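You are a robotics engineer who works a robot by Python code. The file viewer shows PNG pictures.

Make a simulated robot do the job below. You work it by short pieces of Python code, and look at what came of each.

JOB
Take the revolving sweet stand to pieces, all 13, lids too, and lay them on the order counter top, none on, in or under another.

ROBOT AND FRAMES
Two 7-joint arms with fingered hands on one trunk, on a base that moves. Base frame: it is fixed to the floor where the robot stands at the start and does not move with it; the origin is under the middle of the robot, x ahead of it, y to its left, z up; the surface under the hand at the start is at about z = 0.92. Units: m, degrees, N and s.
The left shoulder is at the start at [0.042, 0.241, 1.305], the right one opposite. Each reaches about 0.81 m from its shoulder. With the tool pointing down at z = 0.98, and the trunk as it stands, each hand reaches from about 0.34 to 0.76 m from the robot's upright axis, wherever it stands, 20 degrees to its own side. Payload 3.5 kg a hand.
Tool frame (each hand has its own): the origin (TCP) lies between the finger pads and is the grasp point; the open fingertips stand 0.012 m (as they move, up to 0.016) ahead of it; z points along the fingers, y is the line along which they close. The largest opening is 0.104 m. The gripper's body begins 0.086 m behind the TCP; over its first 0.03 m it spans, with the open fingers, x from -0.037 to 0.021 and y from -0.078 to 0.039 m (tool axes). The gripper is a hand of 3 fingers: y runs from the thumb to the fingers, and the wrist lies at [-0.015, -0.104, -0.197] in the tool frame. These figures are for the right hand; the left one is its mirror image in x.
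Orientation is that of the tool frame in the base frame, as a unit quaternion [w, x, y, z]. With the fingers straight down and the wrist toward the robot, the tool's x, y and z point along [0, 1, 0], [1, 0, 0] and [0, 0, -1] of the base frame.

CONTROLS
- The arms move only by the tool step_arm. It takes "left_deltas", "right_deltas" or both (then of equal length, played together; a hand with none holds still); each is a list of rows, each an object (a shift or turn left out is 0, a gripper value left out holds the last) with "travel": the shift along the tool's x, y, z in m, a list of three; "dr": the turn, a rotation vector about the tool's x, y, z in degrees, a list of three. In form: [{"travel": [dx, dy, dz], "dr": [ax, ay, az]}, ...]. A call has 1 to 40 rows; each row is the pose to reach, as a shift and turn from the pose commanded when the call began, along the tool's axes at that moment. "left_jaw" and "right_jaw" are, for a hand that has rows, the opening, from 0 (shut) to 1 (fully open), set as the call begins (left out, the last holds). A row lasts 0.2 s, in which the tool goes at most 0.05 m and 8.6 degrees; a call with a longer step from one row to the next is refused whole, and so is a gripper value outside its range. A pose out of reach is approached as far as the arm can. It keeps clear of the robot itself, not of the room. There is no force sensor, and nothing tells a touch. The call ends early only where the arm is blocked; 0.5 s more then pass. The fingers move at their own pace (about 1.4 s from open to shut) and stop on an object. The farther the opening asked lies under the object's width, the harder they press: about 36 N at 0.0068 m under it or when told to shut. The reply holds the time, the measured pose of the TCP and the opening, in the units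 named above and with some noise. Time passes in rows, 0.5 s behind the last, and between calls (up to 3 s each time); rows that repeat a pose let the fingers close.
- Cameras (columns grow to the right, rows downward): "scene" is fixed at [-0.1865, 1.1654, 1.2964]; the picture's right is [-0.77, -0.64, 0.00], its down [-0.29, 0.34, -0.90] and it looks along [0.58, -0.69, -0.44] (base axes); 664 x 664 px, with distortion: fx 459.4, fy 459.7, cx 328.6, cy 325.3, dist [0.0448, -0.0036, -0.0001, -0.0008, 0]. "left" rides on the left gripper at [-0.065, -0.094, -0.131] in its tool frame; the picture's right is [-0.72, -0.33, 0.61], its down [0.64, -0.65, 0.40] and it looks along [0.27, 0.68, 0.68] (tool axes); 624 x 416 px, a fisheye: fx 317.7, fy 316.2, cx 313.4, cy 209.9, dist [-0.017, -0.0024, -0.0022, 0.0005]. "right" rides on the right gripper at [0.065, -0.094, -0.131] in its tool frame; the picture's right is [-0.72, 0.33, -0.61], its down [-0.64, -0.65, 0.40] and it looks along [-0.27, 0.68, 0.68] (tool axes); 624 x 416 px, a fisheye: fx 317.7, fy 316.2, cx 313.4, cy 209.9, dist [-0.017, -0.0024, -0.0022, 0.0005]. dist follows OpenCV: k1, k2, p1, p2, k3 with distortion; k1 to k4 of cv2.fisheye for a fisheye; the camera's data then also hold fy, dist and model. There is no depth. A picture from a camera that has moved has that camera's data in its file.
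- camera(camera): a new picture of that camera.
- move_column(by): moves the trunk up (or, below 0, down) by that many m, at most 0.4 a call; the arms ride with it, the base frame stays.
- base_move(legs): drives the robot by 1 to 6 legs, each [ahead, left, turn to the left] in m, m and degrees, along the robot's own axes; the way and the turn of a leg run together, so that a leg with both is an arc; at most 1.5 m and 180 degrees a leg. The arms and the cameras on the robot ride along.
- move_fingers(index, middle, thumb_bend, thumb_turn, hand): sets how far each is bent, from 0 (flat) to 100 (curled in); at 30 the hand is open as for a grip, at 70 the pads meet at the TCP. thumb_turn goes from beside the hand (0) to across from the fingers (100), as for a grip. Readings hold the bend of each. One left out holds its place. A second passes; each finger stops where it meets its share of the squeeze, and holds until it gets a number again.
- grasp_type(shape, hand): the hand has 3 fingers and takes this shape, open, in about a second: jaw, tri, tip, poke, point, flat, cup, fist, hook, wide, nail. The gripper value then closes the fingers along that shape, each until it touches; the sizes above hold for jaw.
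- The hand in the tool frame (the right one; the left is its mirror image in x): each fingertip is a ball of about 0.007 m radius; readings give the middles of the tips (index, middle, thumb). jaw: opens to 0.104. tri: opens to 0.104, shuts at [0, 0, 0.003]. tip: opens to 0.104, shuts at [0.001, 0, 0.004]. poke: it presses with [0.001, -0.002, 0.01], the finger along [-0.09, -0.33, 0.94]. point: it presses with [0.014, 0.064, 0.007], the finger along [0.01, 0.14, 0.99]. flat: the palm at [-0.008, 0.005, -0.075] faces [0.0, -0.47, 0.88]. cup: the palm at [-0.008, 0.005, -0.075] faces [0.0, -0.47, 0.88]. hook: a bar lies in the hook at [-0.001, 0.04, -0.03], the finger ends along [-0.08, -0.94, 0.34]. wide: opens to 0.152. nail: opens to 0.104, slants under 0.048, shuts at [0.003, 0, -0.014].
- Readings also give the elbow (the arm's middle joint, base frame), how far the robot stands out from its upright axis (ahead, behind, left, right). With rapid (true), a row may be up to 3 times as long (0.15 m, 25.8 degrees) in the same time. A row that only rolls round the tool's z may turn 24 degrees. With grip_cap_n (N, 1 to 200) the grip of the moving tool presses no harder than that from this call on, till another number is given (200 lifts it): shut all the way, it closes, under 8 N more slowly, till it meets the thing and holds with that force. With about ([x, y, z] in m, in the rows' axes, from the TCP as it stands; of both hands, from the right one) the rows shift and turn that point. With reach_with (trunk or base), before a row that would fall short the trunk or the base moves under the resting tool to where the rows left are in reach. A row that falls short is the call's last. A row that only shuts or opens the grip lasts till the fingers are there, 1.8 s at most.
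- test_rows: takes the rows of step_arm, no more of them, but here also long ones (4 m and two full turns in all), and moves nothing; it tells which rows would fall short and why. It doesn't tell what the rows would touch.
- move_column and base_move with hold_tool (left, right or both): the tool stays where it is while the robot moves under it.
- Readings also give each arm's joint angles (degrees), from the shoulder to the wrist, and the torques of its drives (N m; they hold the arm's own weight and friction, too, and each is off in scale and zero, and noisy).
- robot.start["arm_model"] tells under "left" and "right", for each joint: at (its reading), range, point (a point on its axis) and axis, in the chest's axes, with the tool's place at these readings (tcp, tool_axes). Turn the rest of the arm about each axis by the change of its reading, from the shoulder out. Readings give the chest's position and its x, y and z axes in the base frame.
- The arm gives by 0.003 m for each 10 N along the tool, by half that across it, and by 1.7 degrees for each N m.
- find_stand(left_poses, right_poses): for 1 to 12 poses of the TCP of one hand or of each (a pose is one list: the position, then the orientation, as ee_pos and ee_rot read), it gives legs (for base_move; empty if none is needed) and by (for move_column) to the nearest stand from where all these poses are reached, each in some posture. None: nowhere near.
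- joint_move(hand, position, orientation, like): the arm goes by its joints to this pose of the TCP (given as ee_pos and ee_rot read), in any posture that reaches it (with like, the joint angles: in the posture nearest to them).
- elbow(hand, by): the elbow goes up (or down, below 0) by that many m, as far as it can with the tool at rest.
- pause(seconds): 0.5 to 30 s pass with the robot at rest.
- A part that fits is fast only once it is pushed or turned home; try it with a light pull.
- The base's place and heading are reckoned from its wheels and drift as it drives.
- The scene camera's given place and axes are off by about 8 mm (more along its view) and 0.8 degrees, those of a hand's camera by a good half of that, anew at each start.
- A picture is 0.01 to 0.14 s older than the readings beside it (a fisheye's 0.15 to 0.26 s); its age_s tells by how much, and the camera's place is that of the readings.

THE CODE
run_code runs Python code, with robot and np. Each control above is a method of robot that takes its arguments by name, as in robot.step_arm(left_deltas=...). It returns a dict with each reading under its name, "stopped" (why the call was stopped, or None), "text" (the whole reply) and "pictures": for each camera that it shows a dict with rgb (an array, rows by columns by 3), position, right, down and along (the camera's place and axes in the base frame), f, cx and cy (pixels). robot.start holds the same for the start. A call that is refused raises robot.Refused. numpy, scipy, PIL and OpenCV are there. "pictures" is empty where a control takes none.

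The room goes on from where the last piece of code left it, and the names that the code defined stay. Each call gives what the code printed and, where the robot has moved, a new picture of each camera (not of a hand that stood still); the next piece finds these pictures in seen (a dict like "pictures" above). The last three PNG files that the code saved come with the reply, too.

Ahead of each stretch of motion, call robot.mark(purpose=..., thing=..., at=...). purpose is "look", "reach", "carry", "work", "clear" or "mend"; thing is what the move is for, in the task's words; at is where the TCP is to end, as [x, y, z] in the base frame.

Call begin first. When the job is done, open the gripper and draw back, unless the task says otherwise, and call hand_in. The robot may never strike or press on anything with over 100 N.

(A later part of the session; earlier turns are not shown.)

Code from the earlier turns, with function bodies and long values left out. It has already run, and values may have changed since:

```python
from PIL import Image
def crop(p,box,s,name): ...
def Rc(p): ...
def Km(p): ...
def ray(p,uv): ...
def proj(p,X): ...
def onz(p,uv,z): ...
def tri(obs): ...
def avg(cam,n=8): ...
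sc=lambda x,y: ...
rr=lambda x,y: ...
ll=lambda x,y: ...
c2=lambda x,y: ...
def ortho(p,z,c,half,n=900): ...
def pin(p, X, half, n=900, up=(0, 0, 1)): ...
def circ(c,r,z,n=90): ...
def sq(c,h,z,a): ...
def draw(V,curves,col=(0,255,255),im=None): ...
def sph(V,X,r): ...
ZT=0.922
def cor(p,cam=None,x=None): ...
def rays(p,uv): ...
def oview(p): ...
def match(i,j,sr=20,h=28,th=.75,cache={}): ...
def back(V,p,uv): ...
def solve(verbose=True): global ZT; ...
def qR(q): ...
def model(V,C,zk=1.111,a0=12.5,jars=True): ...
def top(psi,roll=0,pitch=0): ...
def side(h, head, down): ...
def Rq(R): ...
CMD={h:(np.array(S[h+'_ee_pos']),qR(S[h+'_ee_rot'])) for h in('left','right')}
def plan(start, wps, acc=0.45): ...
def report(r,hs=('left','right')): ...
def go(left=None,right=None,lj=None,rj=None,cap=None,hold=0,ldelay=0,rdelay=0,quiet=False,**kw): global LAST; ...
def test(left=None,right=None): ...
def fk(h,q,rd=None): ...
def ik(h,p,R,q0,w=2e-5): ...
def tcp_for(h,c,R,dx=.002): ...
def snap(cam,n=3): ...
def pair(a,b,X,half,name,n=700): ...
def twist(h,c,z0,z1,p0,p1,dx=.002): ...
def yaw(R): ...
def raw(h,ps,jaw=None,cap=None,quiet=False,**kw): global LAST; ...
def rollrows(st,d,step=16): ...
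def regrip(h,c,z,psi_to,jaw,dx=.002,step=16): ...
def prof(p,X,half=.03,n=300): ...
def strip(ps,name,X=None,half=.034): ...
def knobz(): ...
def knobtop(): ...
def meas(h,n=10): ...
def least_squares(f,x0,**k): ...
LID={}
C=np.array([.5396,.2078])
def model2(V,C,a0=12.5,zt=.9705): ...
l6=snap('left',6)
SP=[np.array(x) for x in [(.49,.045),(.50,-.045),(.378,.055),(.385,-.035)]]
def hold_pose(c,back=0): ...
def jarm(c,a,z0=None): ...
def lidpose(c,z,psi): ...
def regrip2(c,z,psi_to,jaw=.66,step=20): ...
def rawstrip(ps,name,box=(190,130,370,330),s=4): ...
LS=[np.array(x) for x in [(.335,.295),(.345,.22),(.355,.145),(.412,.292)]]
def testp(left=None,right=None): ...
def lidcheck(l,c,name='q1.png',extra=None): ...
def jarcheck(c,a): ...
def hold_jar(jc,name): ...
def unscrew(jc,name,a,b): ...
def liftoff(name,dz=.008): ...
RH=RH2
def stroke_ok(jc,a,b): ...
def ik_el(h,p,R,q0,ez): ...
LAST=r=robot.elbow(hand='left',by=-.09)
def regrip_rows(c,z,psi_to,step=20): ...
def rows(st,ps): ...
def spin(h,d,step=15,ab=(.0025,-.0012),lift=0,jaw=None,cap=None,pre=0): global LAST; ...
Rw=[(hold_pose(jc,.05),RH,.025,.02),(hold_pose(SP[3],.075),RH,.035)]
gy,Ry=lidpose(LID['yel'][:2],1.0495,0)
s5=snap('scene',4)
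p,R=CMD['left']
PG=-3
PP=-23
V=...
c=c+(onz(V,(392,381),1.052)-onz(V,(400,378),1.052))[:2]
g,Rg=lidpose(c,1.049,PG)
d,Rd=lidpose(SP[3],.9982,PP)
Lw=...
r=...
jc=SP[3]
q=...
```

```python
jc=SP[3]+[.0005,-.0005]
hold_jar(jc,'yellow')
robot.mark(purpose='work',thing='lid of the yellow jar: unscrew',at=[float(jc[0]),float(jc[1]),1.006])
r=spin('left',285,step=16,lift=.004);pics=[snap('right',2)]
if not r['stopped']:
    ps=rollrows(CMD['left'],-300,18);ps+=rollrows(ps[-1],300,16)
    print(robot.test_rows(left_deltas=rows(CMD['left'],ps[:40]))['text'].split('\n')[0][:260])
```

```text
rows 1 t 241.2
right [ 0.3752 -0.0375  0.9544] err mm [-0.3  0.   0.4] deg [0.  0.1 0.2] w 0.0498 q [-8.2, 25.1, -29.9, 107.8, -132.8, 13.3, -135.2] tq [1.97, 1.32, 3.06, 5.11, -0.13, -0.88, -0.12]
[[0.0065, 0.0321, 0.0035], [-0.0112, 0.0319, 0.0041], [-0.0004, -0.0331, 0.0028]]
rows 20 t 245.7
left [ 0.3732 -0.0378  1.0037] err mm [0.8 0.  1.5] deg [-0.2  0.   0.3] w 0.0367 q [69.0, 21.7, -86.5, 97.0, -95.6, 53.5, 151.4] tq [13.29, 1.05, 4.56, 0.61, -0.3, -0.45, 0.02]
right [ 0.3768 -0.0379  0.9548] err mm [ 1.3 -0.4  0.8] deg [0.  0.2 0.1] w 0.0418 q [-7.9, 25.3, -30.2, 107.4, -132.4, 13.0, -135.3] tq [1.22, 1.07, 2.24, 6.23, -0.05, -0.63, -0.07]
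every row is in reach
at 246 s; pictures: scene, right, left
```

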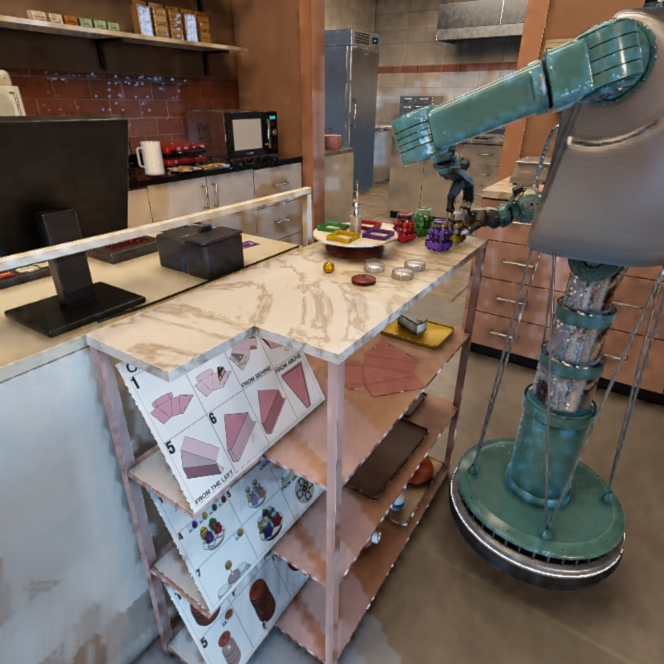

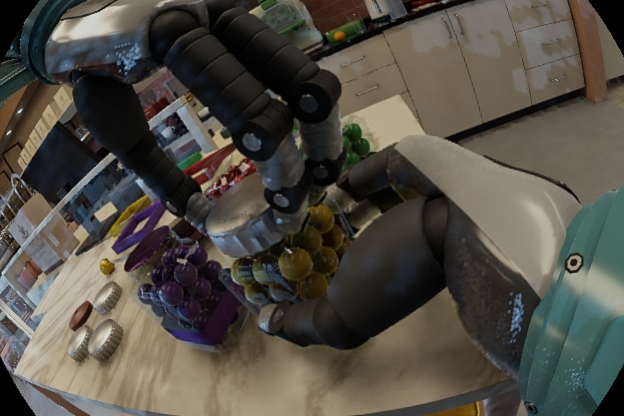

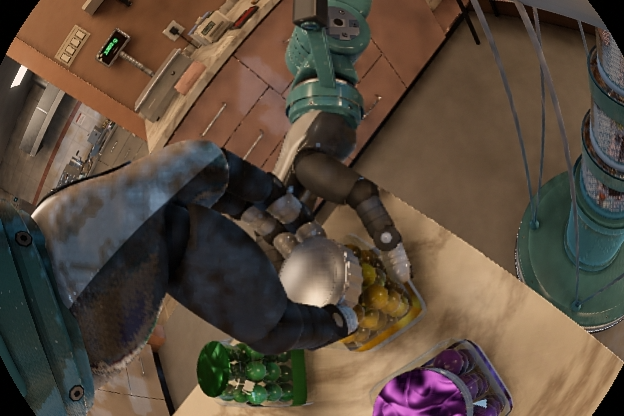

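```python
r=spin('left',-300,step=18,jaw=.66,pre=2)
if not r['stopped'] and -150<r['left_joint angles'][6]<0:
    go(left=[],lj=0,cap=25,quiet=True)
    r=spin('left',300,step=16,lift=.0045);pics=[snap('right',2)]
    if not r['stopped']: print(liftoff('yellow'))
```

```text
rows 20 t 250.0
left [ 0.3737 -0.0404  1.0034] err mm [-0.7 -0.7  1.2] deg [ 0.   0.  -0.4] w 0.0682 q [87.6, 15.5, -113.3, 114.6, -144.8, 58.8, -97.8] tq [12.63, 0.7, 4.83, 0.22, -0.34, -0.12, 0.1]
right [ 0.3763 -0.0378  0.9545] err mm [ 0.8 -0.3  0.5] deg [0.  0.1 0.2] w 0.0418 q [-8.0, 25.3, -30.4, 107.2, -132.4, 12.7, -135.4] tq [3.02, 1.0, 3.18, 6.2, 0.02, -1.07, 0.0]
rows 21 t 256.8
left [ 0.372  -0.0375  1.0058] err mm [-0.4  0.3 -0.9] deg [-0.1  0.1  0.1] w 0.0358 q [71.3, 21.8, -88.7, 97.0, -93.5, 52.2, 151.5] tq [13.51, 0.1, 5.53, 1.67, 0.07, -0.59, 0.09]
right [ 0.3763 -0.0378  0.9546] err mm [ 0.8 -0.3  0.6] deg [0.  0.2 0.1] w 0.0418 q [-8.1, 25.2, -30.1, 107.5, -132.6, 13.1, -135.3] tq [2.18, 1.25, 2.79, 6.1, 0.08, -1.04, -0.09]
rows 2 t 257.6
left [ 0.3718 -0.0378  1.0137] err mm [-0.6  0.  -1. ] deg [-0.1  0.2 -0. ] w 0.0358 q [72.1, 21.8, -88.3, 97.6, -93.2, 52.9, 152.1] tq [14.19, -0.54, 4.99, 1.7, 0.14, -0.35, 0.17]
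right [ 0.376  -0.0382  0.9537] err mm [ 0.5 -0.7 -0.3] deg [0.  0.1 0.2] w 0.0418 q [-8.2, 25.2, -30.1, 107.5, -132.6, 13.0, -135.4] tq [3.01, 1.66, 3.16, 6.23, 0.07, -1.11, -0.01]
True
at 258 s; pictures: scene, left, q2.png
```

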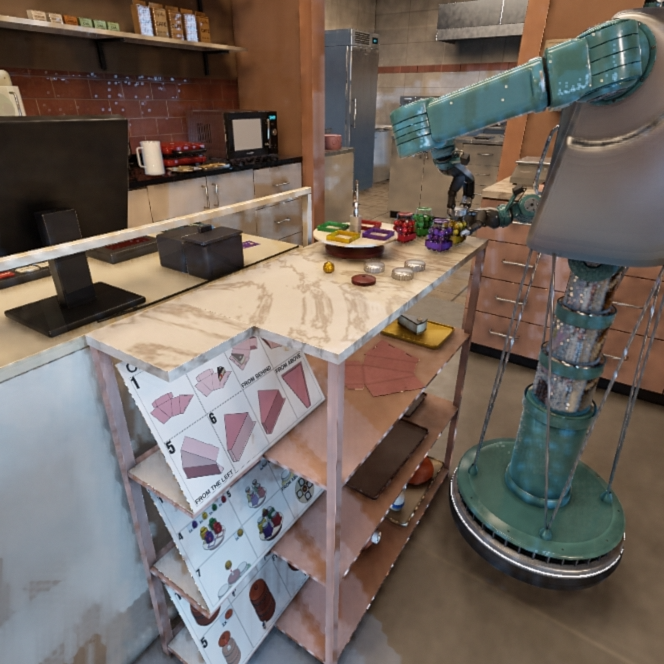

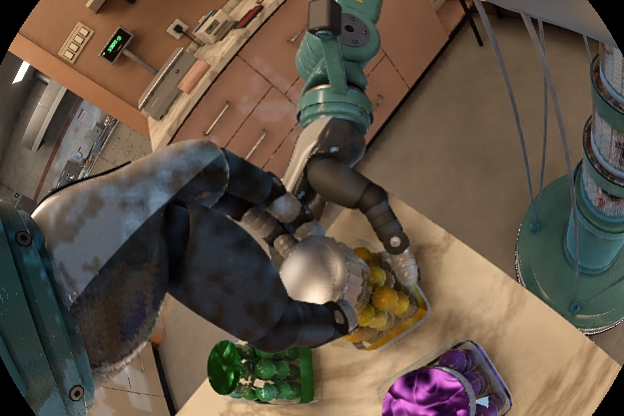

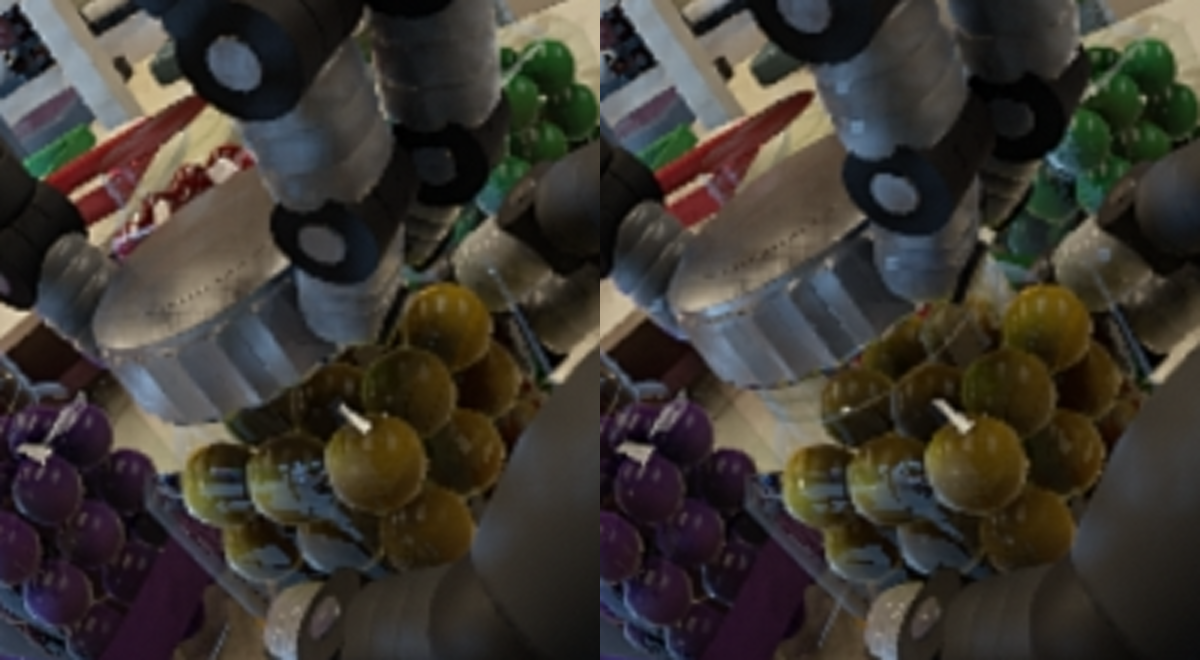

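```python
p,R=CMD['left'];print(yaw(R))
g,Rg=lidpose(LS[2],ZT+.0125,155)
Lw=[(p+[0,0,.026],R,.015,.008),(np.r_[.365,.06,1.05],top(-150),.04,.04),(g+[0,0,.105],Rg,.04,.03),(g+[0,0,.008],Rg,.025),(g,Rg,.006)]
Rw=[(hold_pose(jc,.075),RH,.025)]
for H_ in (-30,-45,-10):
    Rh=side('left',H_,45);hp=np.r_[C,1.008];print(H_,end=' ')
    L=[(p+[0,0,.03],R),(g+[0,0,.1],Rg),(g,Rg),(g+[0,0,.1],top(120)),(hp-.09*Rh[:,2],Rh),(hp,Rh),(hp+[0,0,.18],Rh),(np.r_[.49,.535,1.15],side('left',H_+25,45)),(np.r_[.49,.535,.97],side('left',H_+25,45))]
    print(robot.test_rows(left_deltas=rows(CMD['left'],L))['text'].split('\n')[0][:300])
if testp(Lw,Rw):
    robot.mark(purpose='carry',thing='lid of the yellow jar to the counter top',at=[float(x) for x in g])
    r=go(left=Lw,right=Rw,rj=.78,rdelay=4)
s5=snap('scene',4);l5=snap('left')
V=pin(s5,[*LS[2],ZT+.01],.05,700);a=draw(V,[circ(LS[2],.0245,ZT)])
V=pin(l5,[*C,.98],.12,700)
Image.fromarray(np.hstack([a,V['rgb']])).save('q1.png')
```

```text
-98.00000000000004
-30 left hand would fall short: row 9 (row 9: joint 3, 5 at its end (1 is at the shoulder); short by 0.08 m and 1.0 degrees; another posture of the arm reaches the last pose; with reach_with the robot looks for a place from which the rows are in reach)
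-45 left hand would fall short: row 5, 6, 7, 9 (row 5: joint 5 at its end (1 is at the shoulder); short by 0.019 m and 10.0 degrees; another posture of the arm reaches the last pose; with reach_with the robot looks for a place from which the rows are in reach)
-10 every row is in reach
21 rows: every row is in reach
rows 21 t 262.0
left [0.3551 0.1479 0.9326] err mm [0.1 0.1 0.6] deg [0.  0.  0.3] w 0.0349 q [75.7, 18.6, -106.1, 79.7, -79.4, 95.5, 37.4] tq [14.41, 0.58, 4.01, 0.62, 0.17, 0.34, 0.14]
right [ 0.363  -0.1065  0.9793] err mm [-0.3  0.4 -0.4] deg [0.  0.2 0.1] w 0.0815 q [-11.0, 41.7, -28.6, 114.7, -123.5, 7.3, -132.1] tq [2.43, 5.17, 3.86, 4.28, -0.11, -0.78, -0.11]
at 262 s; pictures: scene, right, left, q1.png
```

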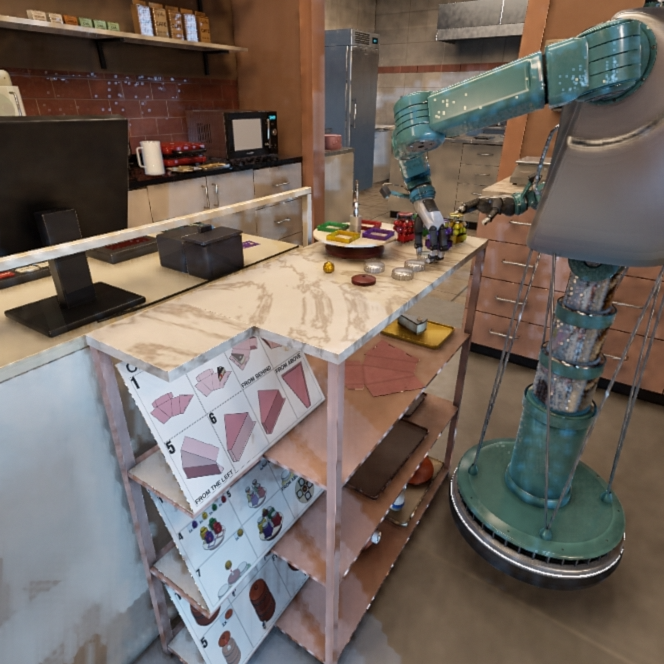

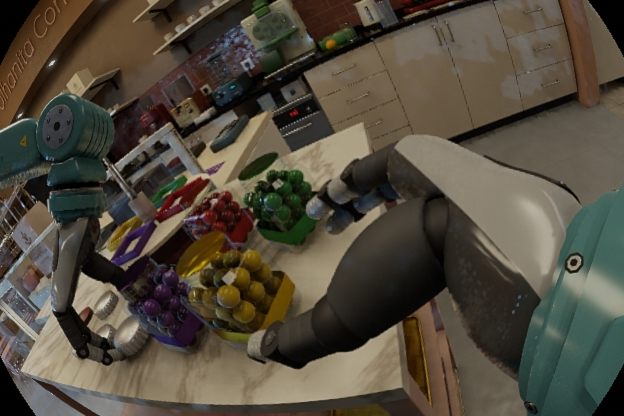

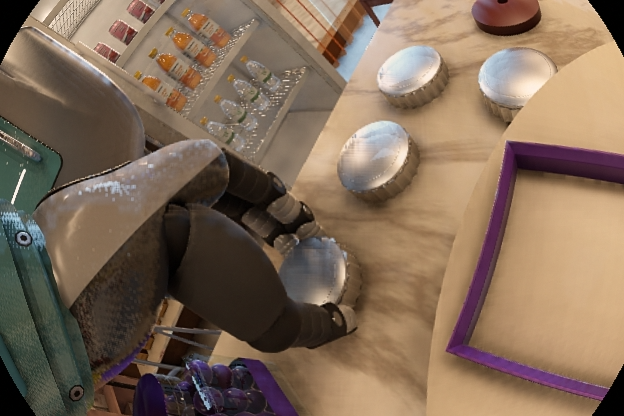

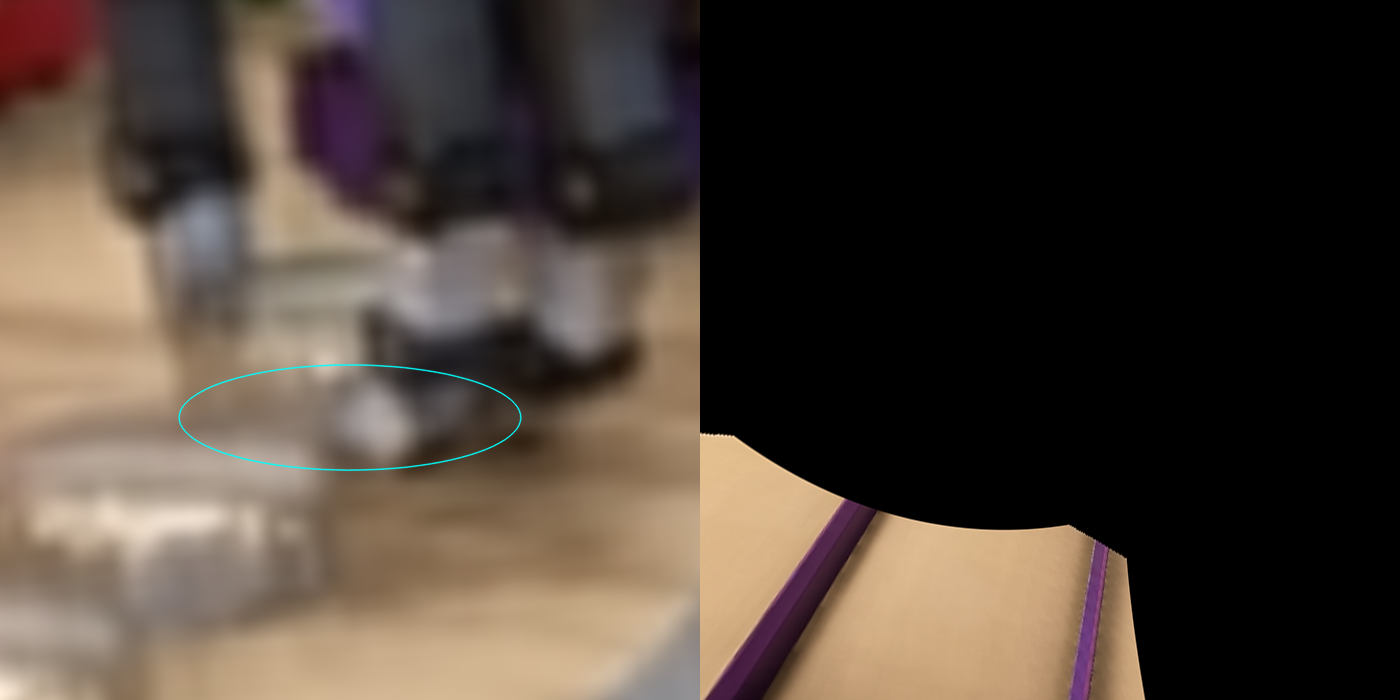

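```python
TR=np.array([.485,.535])
q0=np.array(LAST['left_joint angles'])
for H_,H2,d in ((-10,15,45),(0,30,45),(10,40,45),(0,30,52)):
    Rh=side('left',H_,d);hp=np.r_[C,1.008];print(H_,H2,d)
    q=q0.copy()
    for P_,R_,ez in [(np.r_[.36,.15,1.05],top(130),1.29),(np.r_[.42,.2,1.07],top(100),1.29),(hp-.09*Rh[:,2],Rh,1.27),(hp,Rh,1.27),(hp+[0,0,.18],Rh,1.33),(np.r_[TR,1.15],side('left',H2,d),1.33),(np.r_[TR,.97],side('left',H2,d),1.27)]:
        q=ik_el('left',P_,R_,q,ez);print('   ',np.round(q))
```

```text
-10 15 45
    [ 84.  21. -96.  97. -82. 115.  29.]
    [  83.   27.  -91.   99. -105.  123.   -9.]
    [  78.   40. -104.  124. -159.  110.    1.]
    [  81.   30. -115.  103. -156.   94.    6.]
    [  91.   37.  -92.  116. -145.  110.  -13.]
    [  90.   78.  -98.  113. -150.   90.  -19.]
    [  69.   65. -106.   94. -163.   76.    4.]
0 30 45
    [ 84.  21. -96.  97. -82. 115.  29.]
    [  83.   27.  -91.   99. -105.  123.   -9.]
    [  79.   31. -104.  118. -150.  118.   10.]
    [  81.   24. -114.   97. -148.  100.   12.]
    [  91.   31.  -92.  110. -141.  117.   -7.]
    [  91.   69.  -99.  106. -144.  103.   -9.]
    [  75.   56. -112.   87. -150.   85.   11.]
10 40 45
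    [ 84.  21. -96.  97. -82. 115.  29.]
    [  83.   27.  -91.   99. -105.  123.   -9.]
    [  80.   24. -103.  110. -141.  123.   18.]
    [  81.   18. -114.   89. -140.  104.   17.]
    [  91.   26.  -92.  103. -137.  123.   -0.]
    [  91.   63.  -99.   99. -140.  110.   -3.]
    [  77.   50. -114.   80. -140.   89.   16.]
0 30 52
    [ 84.  21. -96.  97. -82. 115.  29.]
    [  83.   27.  -91.   99. -105.  123.   -9.]
    [  79.   32.  -97.  115. -145.  118.    1.]
    [  81.   25. -110.   95. -144.  100.    3.]
    [  91.   30.  -88.  106. -137.  118.  -13.]
    [  90.   68.  -95.  102. -139.  104.  -16.]
    [  73.   57. -106.   85. -145.   85.    1.]
at 262 s; pictures: none, as the robot has not moved
```

```python
p,R=CMD['left']
def T(L):
    t=robot.test_rows(left_deltas=rows(CMD['left'],L))['text'].split('\n')[0][:220];print(len(L),t)
for H_,H2,d in ((-10,20,45),(-5,25,48),(0,30,45),(-15,20,50)):
    Rh=side('left',H_,d);R2=side('left',H2,d);hp=np.r_[C,1.008];print(H_,H2,d)
    L=[(p+[0,0,.05],R),(np.r_[.39,.17,1.07],top(125)),(hp-.07*Rh[:,2],Rh),(hp,Rh)]+[(hp+[0,0,z],Rh) for z in (.05,.1,.14,.18)]+[(np.r_[.51,.37,1.18],side('left',(H_+H2)/2,d)),(np.r_[TR,1.12],R2),(np.r_[TR,1.03],R2),(np.r_[TR,.965],R2)]
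    T(L)
L+=[(np.r_[TR,1.1]-.05*R2[:,2],R2),(np.r_[C,1.16],top(40))]
for a,b in ((-30,110),(-40,100),(-20,120)):
    print(a,b,end=' ');T(L+[(np.r_[C,1.075],top(x)) for x in list(np.linspace(40,a,4))+list(np.linspace(a,b,8))+list(np.linspace(b,a,8))])
```

```text
-10 20 45
12 every row is in reach
-5 25 48
12 every row is in reach
0 30 45
12 every row is in reach
-15 20 50
12 every row is in reach
-30 110 34 every row is in reach
-40 100 34 every row is in reach
-20 120 34 every row is in reach
at 262 s; pictures: scene
```

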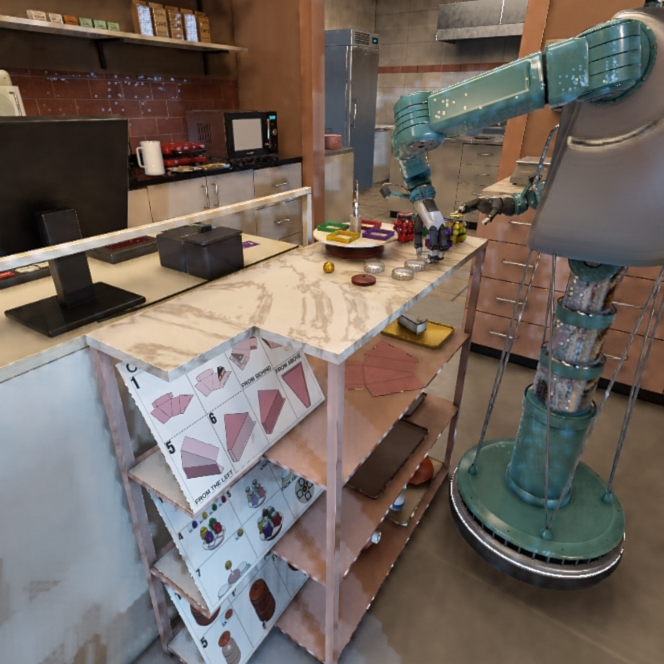

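```python
p,R=CMD['left'];Rh=side('left',-8,45);hp=np.r_[C,1.008]
Lw=[(p+[0,0,.05],R,.025,.015),(np.r_[.385,.17,1.075],top(125),.04,.04),(hp-.075*Rh[:,2],Rh,.03)]
if testp(Lw):
    robot.mark(purpose='clear',thing='lid of the yellow jar',at=[float(x) for x in p+[0,0,.04]])
    go(left=[],lj=.64,quiet=True)
    robot.mark(purpose='reach',thing='hub of the revolving tray',at=[float(x) for x in hp])
    r=go(left=Lw)
l5=snap('left');r5=snap('right');s5=snap('scene')
def spm(C): return [circ(C,.015,1.019),circ(C,.015,.9705),circ(C,.006,1.079),circ(C,.004,1.105),circ(C,.11,.9705)]
V=pin(l5,[*C,1.03],.09,800);a=draw(V,spm(C))
V2=pin(r5,[*C,1.03],.09,800);b=draw(V2,spm(C))
Image.fromarray(np.hstack([a,b])).save('q1.png')
```

```text
15 rows: every row is in reach
rows 15 t 267.2
left [0.4862 0.2149 1.061 ] err mm [-0.9 -0.3 -0. ] deg [ 0.1  0.2 -0. ] w 0.0682 q [101.9, 25.2, -132.9, 119.6, -139.4, 96.4, 24.2] tq [12.86, 0.34, 3.34, -0.26, -0.4, 0.61, 0.09]
at 267 s; pictures: scene, left, q1.png
```

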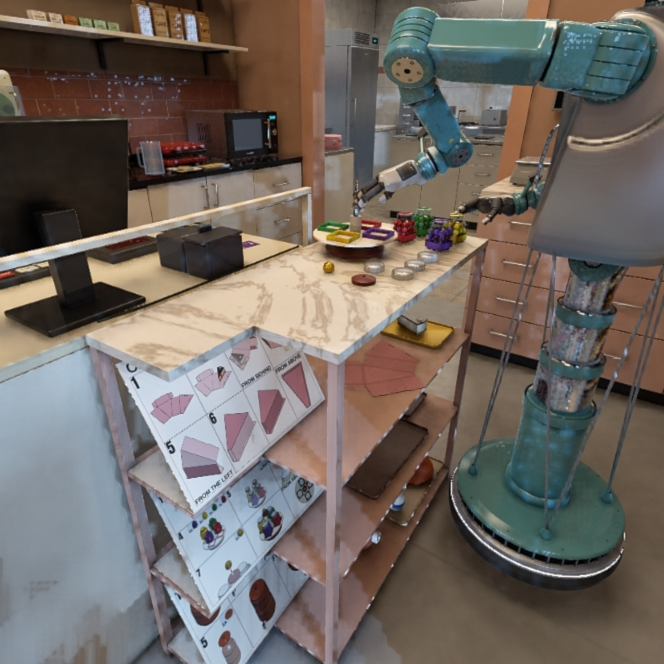

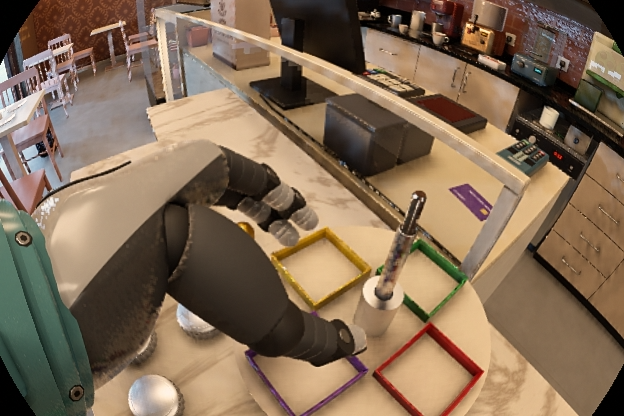

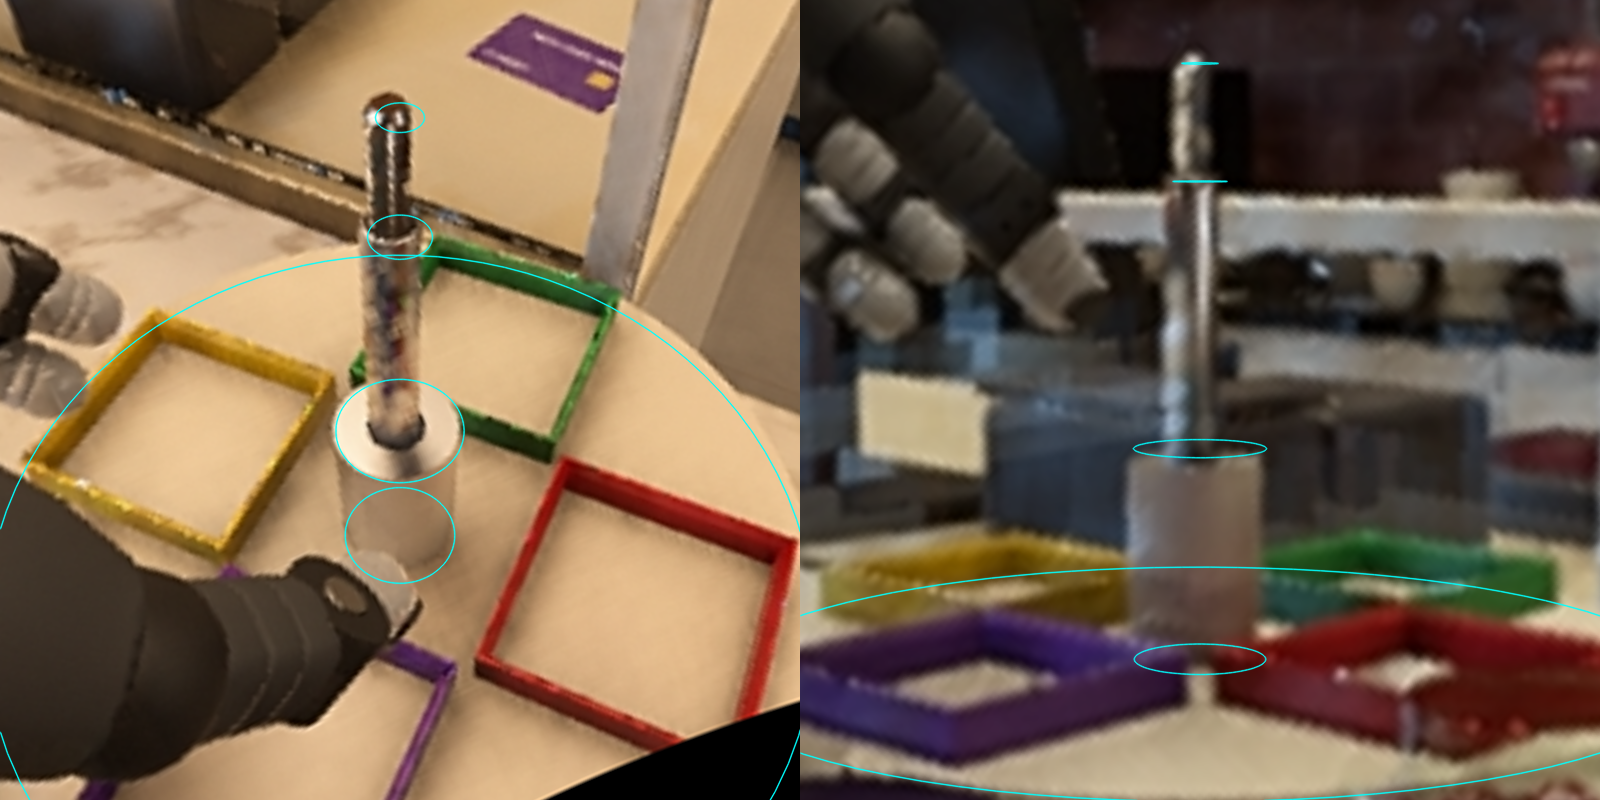

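```python
def spm2(C,a0=11,zt=.9705):
    cs=[circ(C,.015,1.019),circ(C,.015,zt)]
    for k in range(4):
        a=a0+90*k;c=C+.0665*np.array([np.cos(np.radians(a)),np.sin(np.radians(a))]);cs+=[sq(c,.031,zt,a),sq(c,.031,zt+.012,a)]
    return cs
r5=snap('right',10);l5=snap('left',8);s5=snap('scene',10)
ims=[];ims2=[]
for p in (l5,r5,s5):
    V=pin(p,[*C,.99],.05,640);ims.append(V['rgb']);ims2.append(draw(V,spm2(C)))
Image.fromarray(np.vstack([np.hstack(ims),np.hstack(ims2)])).save('q1.png')
V=pin(l6,[*C,.99],.05,640);Image.fromarray(np.hstack([V['rgb'],draw(V,spm2(C,12.4))])).save('q2.png')
```

```text
at 267 s; pictures: q1.png, q2.png
```

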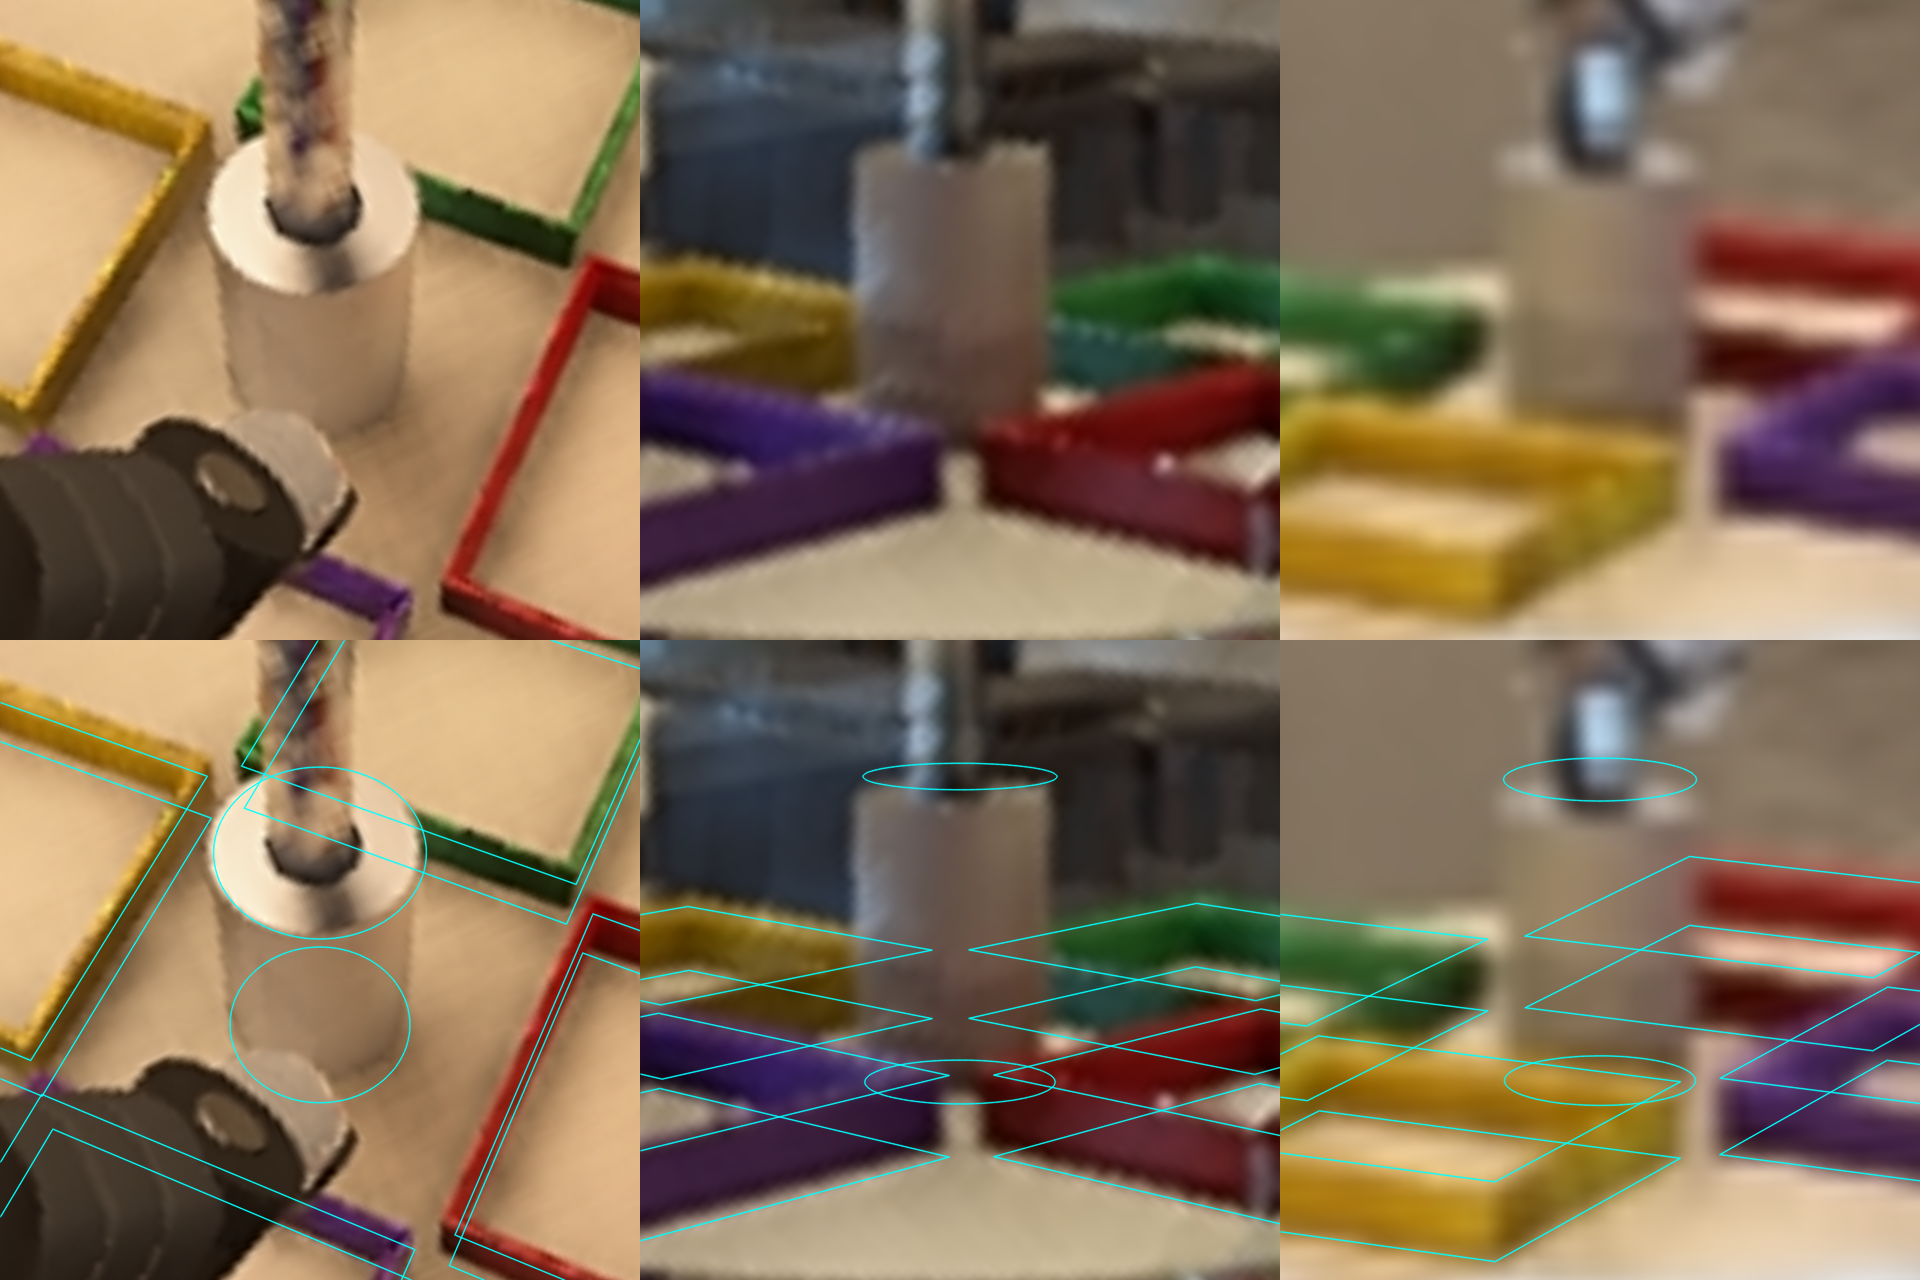

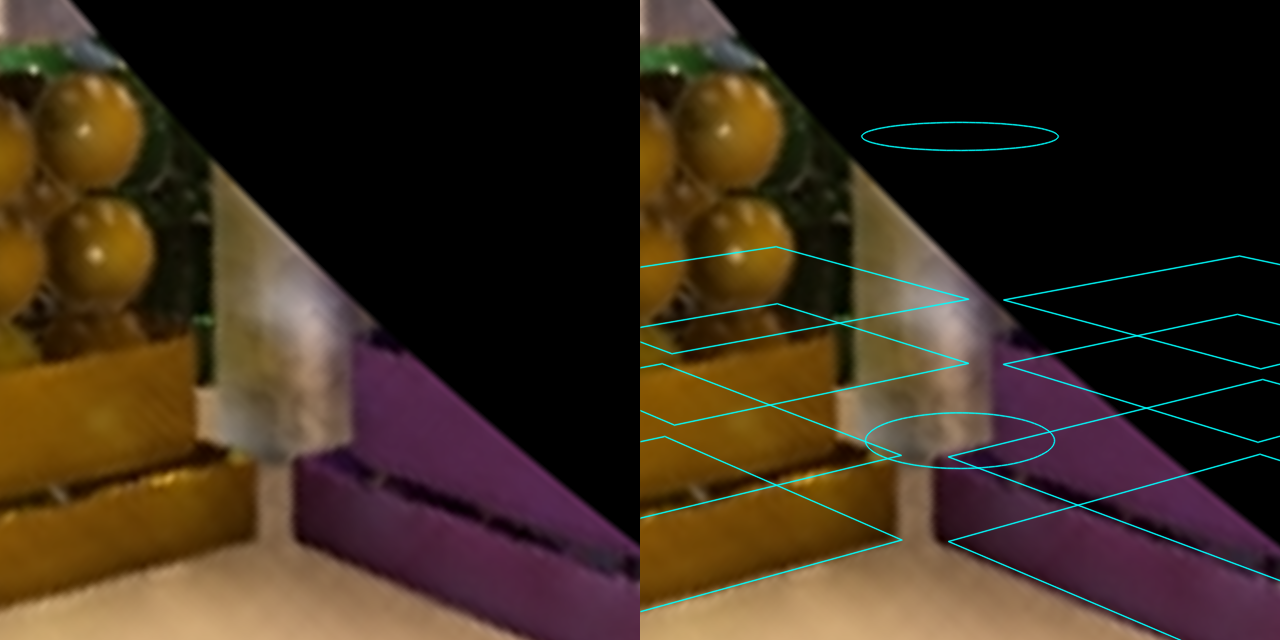

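```python
C=np.array([.5390,.2085])
hd=np.array([np.cos(np.radians(-8)),np.sin(np.radians(-8)),0])
hp=np.r_[C,1.0055]-.0012*hd+.001*Rh[:,1]
go(left=[(hp,Rh,.02)])
r=go(left=[],lj=0,cap=30);print(r['left_fingertips'])
sa=snap('scene',4);ra=snap('right')
robot.mark(purpose='carry',thing='revolving tray up off the spindle',at=[float(x) for x in hp+[0,0,.17]])
r=go(left=[(hp+[0,0,.01],Rh,.004)])
sb=snap('scene',4);rb=snap('right')
pair(sa,sb,[*C,1.0],.13,'q1.png');pair(ra,rb,[*C,1.02],.1,'q2.png')
```

```text
rows 5 t 268.6
left [0.5371 0.209  1.0061] err mm [-0.9 -0.7  0.6] deg [0.2 0.3 0.1] w 0.0682 q [93.9, 20.3, -133.7, 101.4, -142.6, 87.2, 20.5] tq [14.49, 0.26, 3.52, -0.37, -0.41, 0.6, 0.06]
rows 1 t 271.1
left [0.5372 0.2094 1.0061] err mm [-0.8 -0.3  0.6] deg [0.2 0.3 0. ] w 0.017 q [93.9, 20.3, -133.7, 101.5, -142.5, 87.2, 20.4] tq [13.89, -1.01, 3.62, 0.03, -0.47, 0.39, 0.11]
[[-0.0069, 0.0151, 0.0033], [0.0108, 0.016, 0.004], [-0.0008, -0.0208, 0.0037]]
rows 3 t 272.2
left [0.5391 0.2113 1.0127] err mm [ 1.1  1.6 -2.8] deg [ 0.1  0.4 -0. ] w 0.0153 q [95.0, 20.8, -133.2, 102.5, -141.9, 87.4, 19.8] tq [17.05, 0.09, 4.47, -0.65, -0.91, 0.95, 0.2]
at 272 s; pictures: scene, left, q1.png, q2.png
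```

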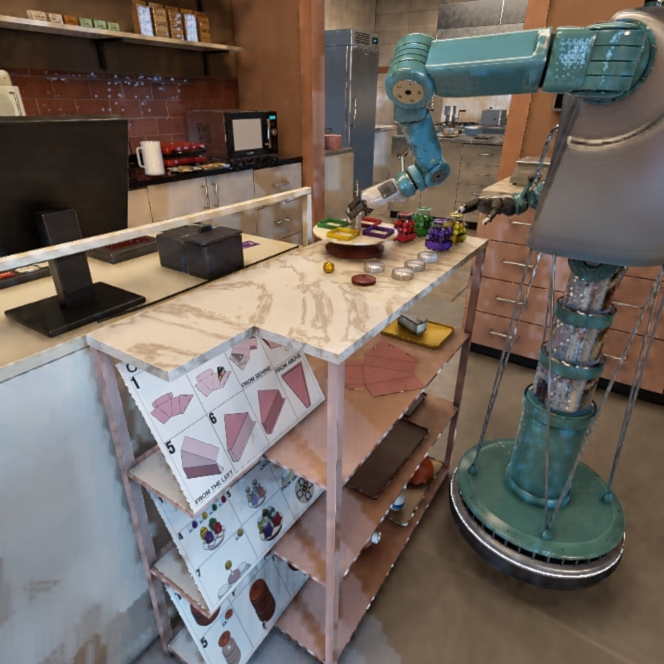

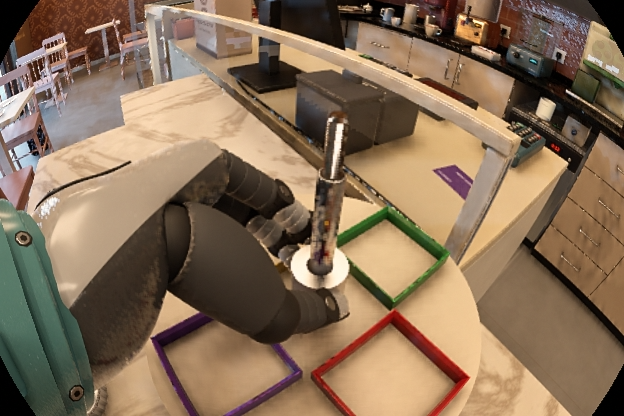

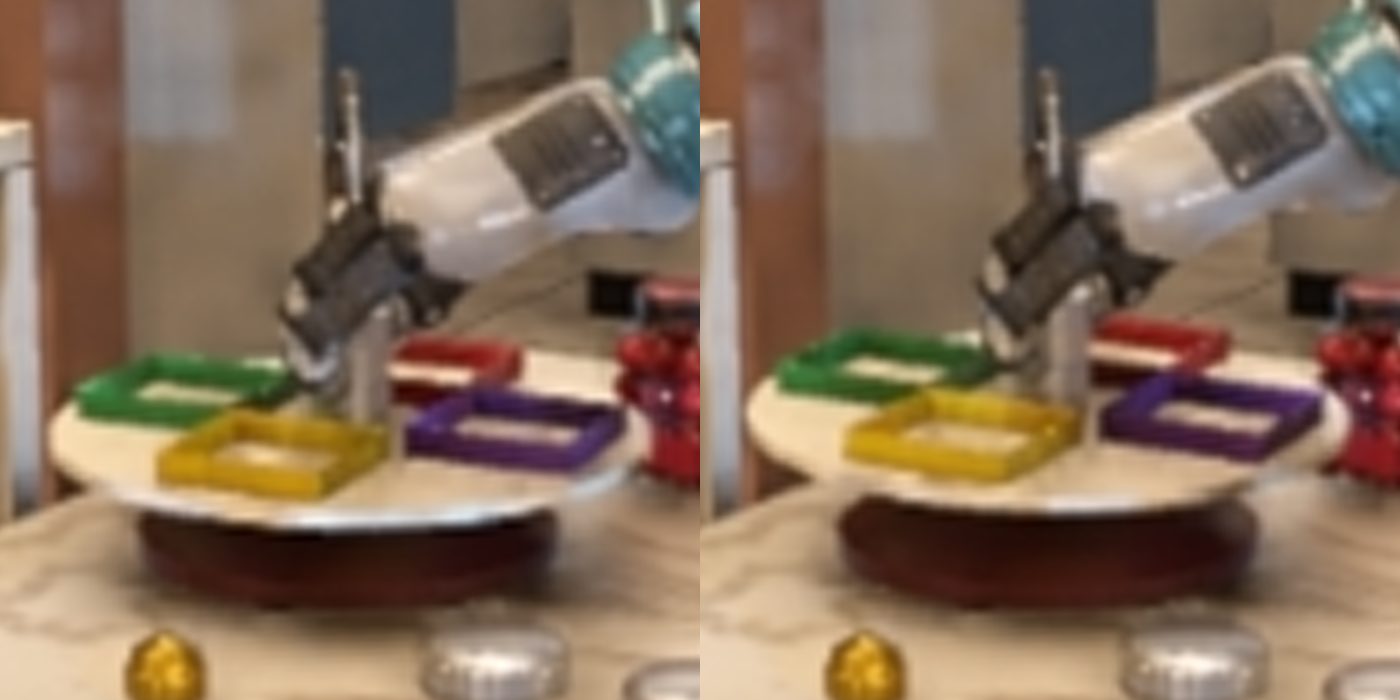

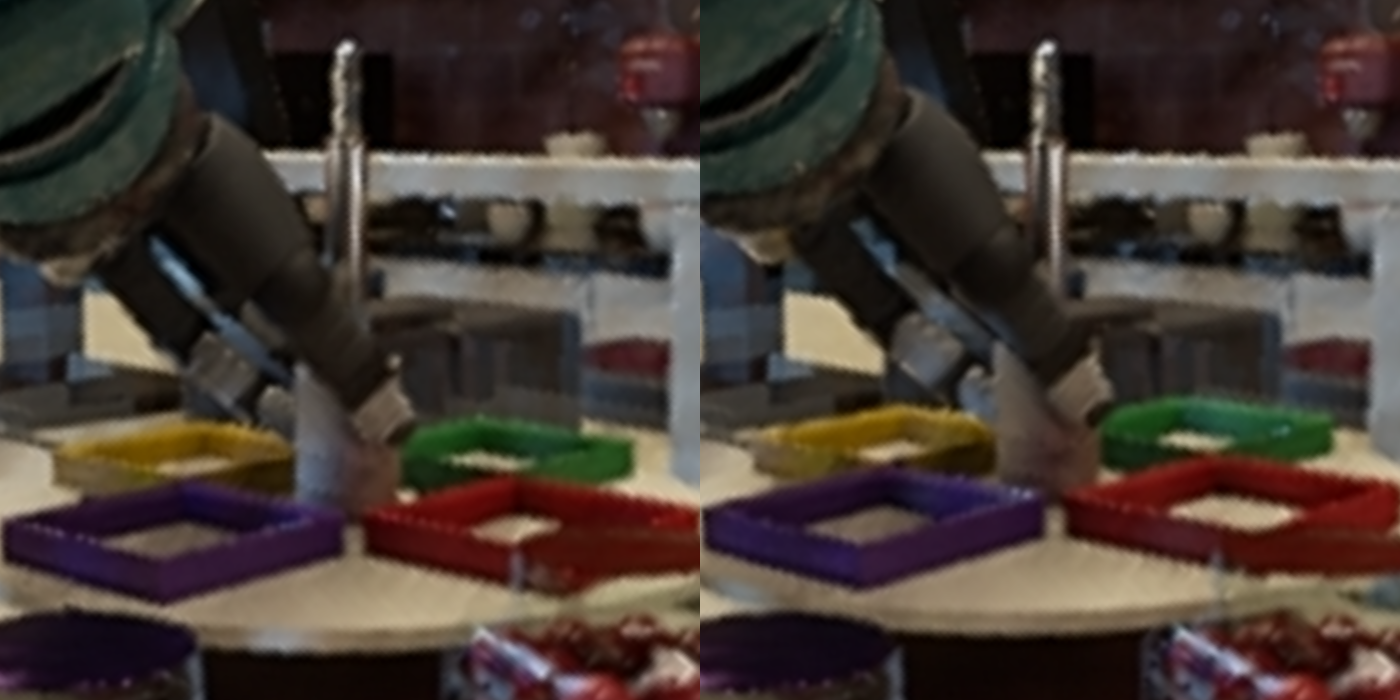

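```python
r=go(left=[(hp+[0,0,.06],Rh,.01)]);print(r['left_fingertips'])
sb=snap('scene',4);rb=snap('right')
pair(sa,sb,[*C,1.02],.13,'q1.png');pair(ra,rb,[*C,1.02],.12,'q2.png')
```

```text
rows 6 t 273.7
left [0.5386 0.21   1.0641] err mm [ 0.6  0.3 -1.4] deg [0.2 0.3 0.1] w 0.0154 q [102.7, 23.0, -131.6, 108.6, -137.1, 89.5, 17.1] tq [16.21, -0.72, 5.22, -1.06, -0.99, 0.55, 0.16]
[[-0.0086, 0.014, 0.0052], [0.0099, 0.017, 0.0037], [-0.001, -0.0208, 0.0027]]
at 274 s; pictures: scene, left, q1.png, q2.png
```

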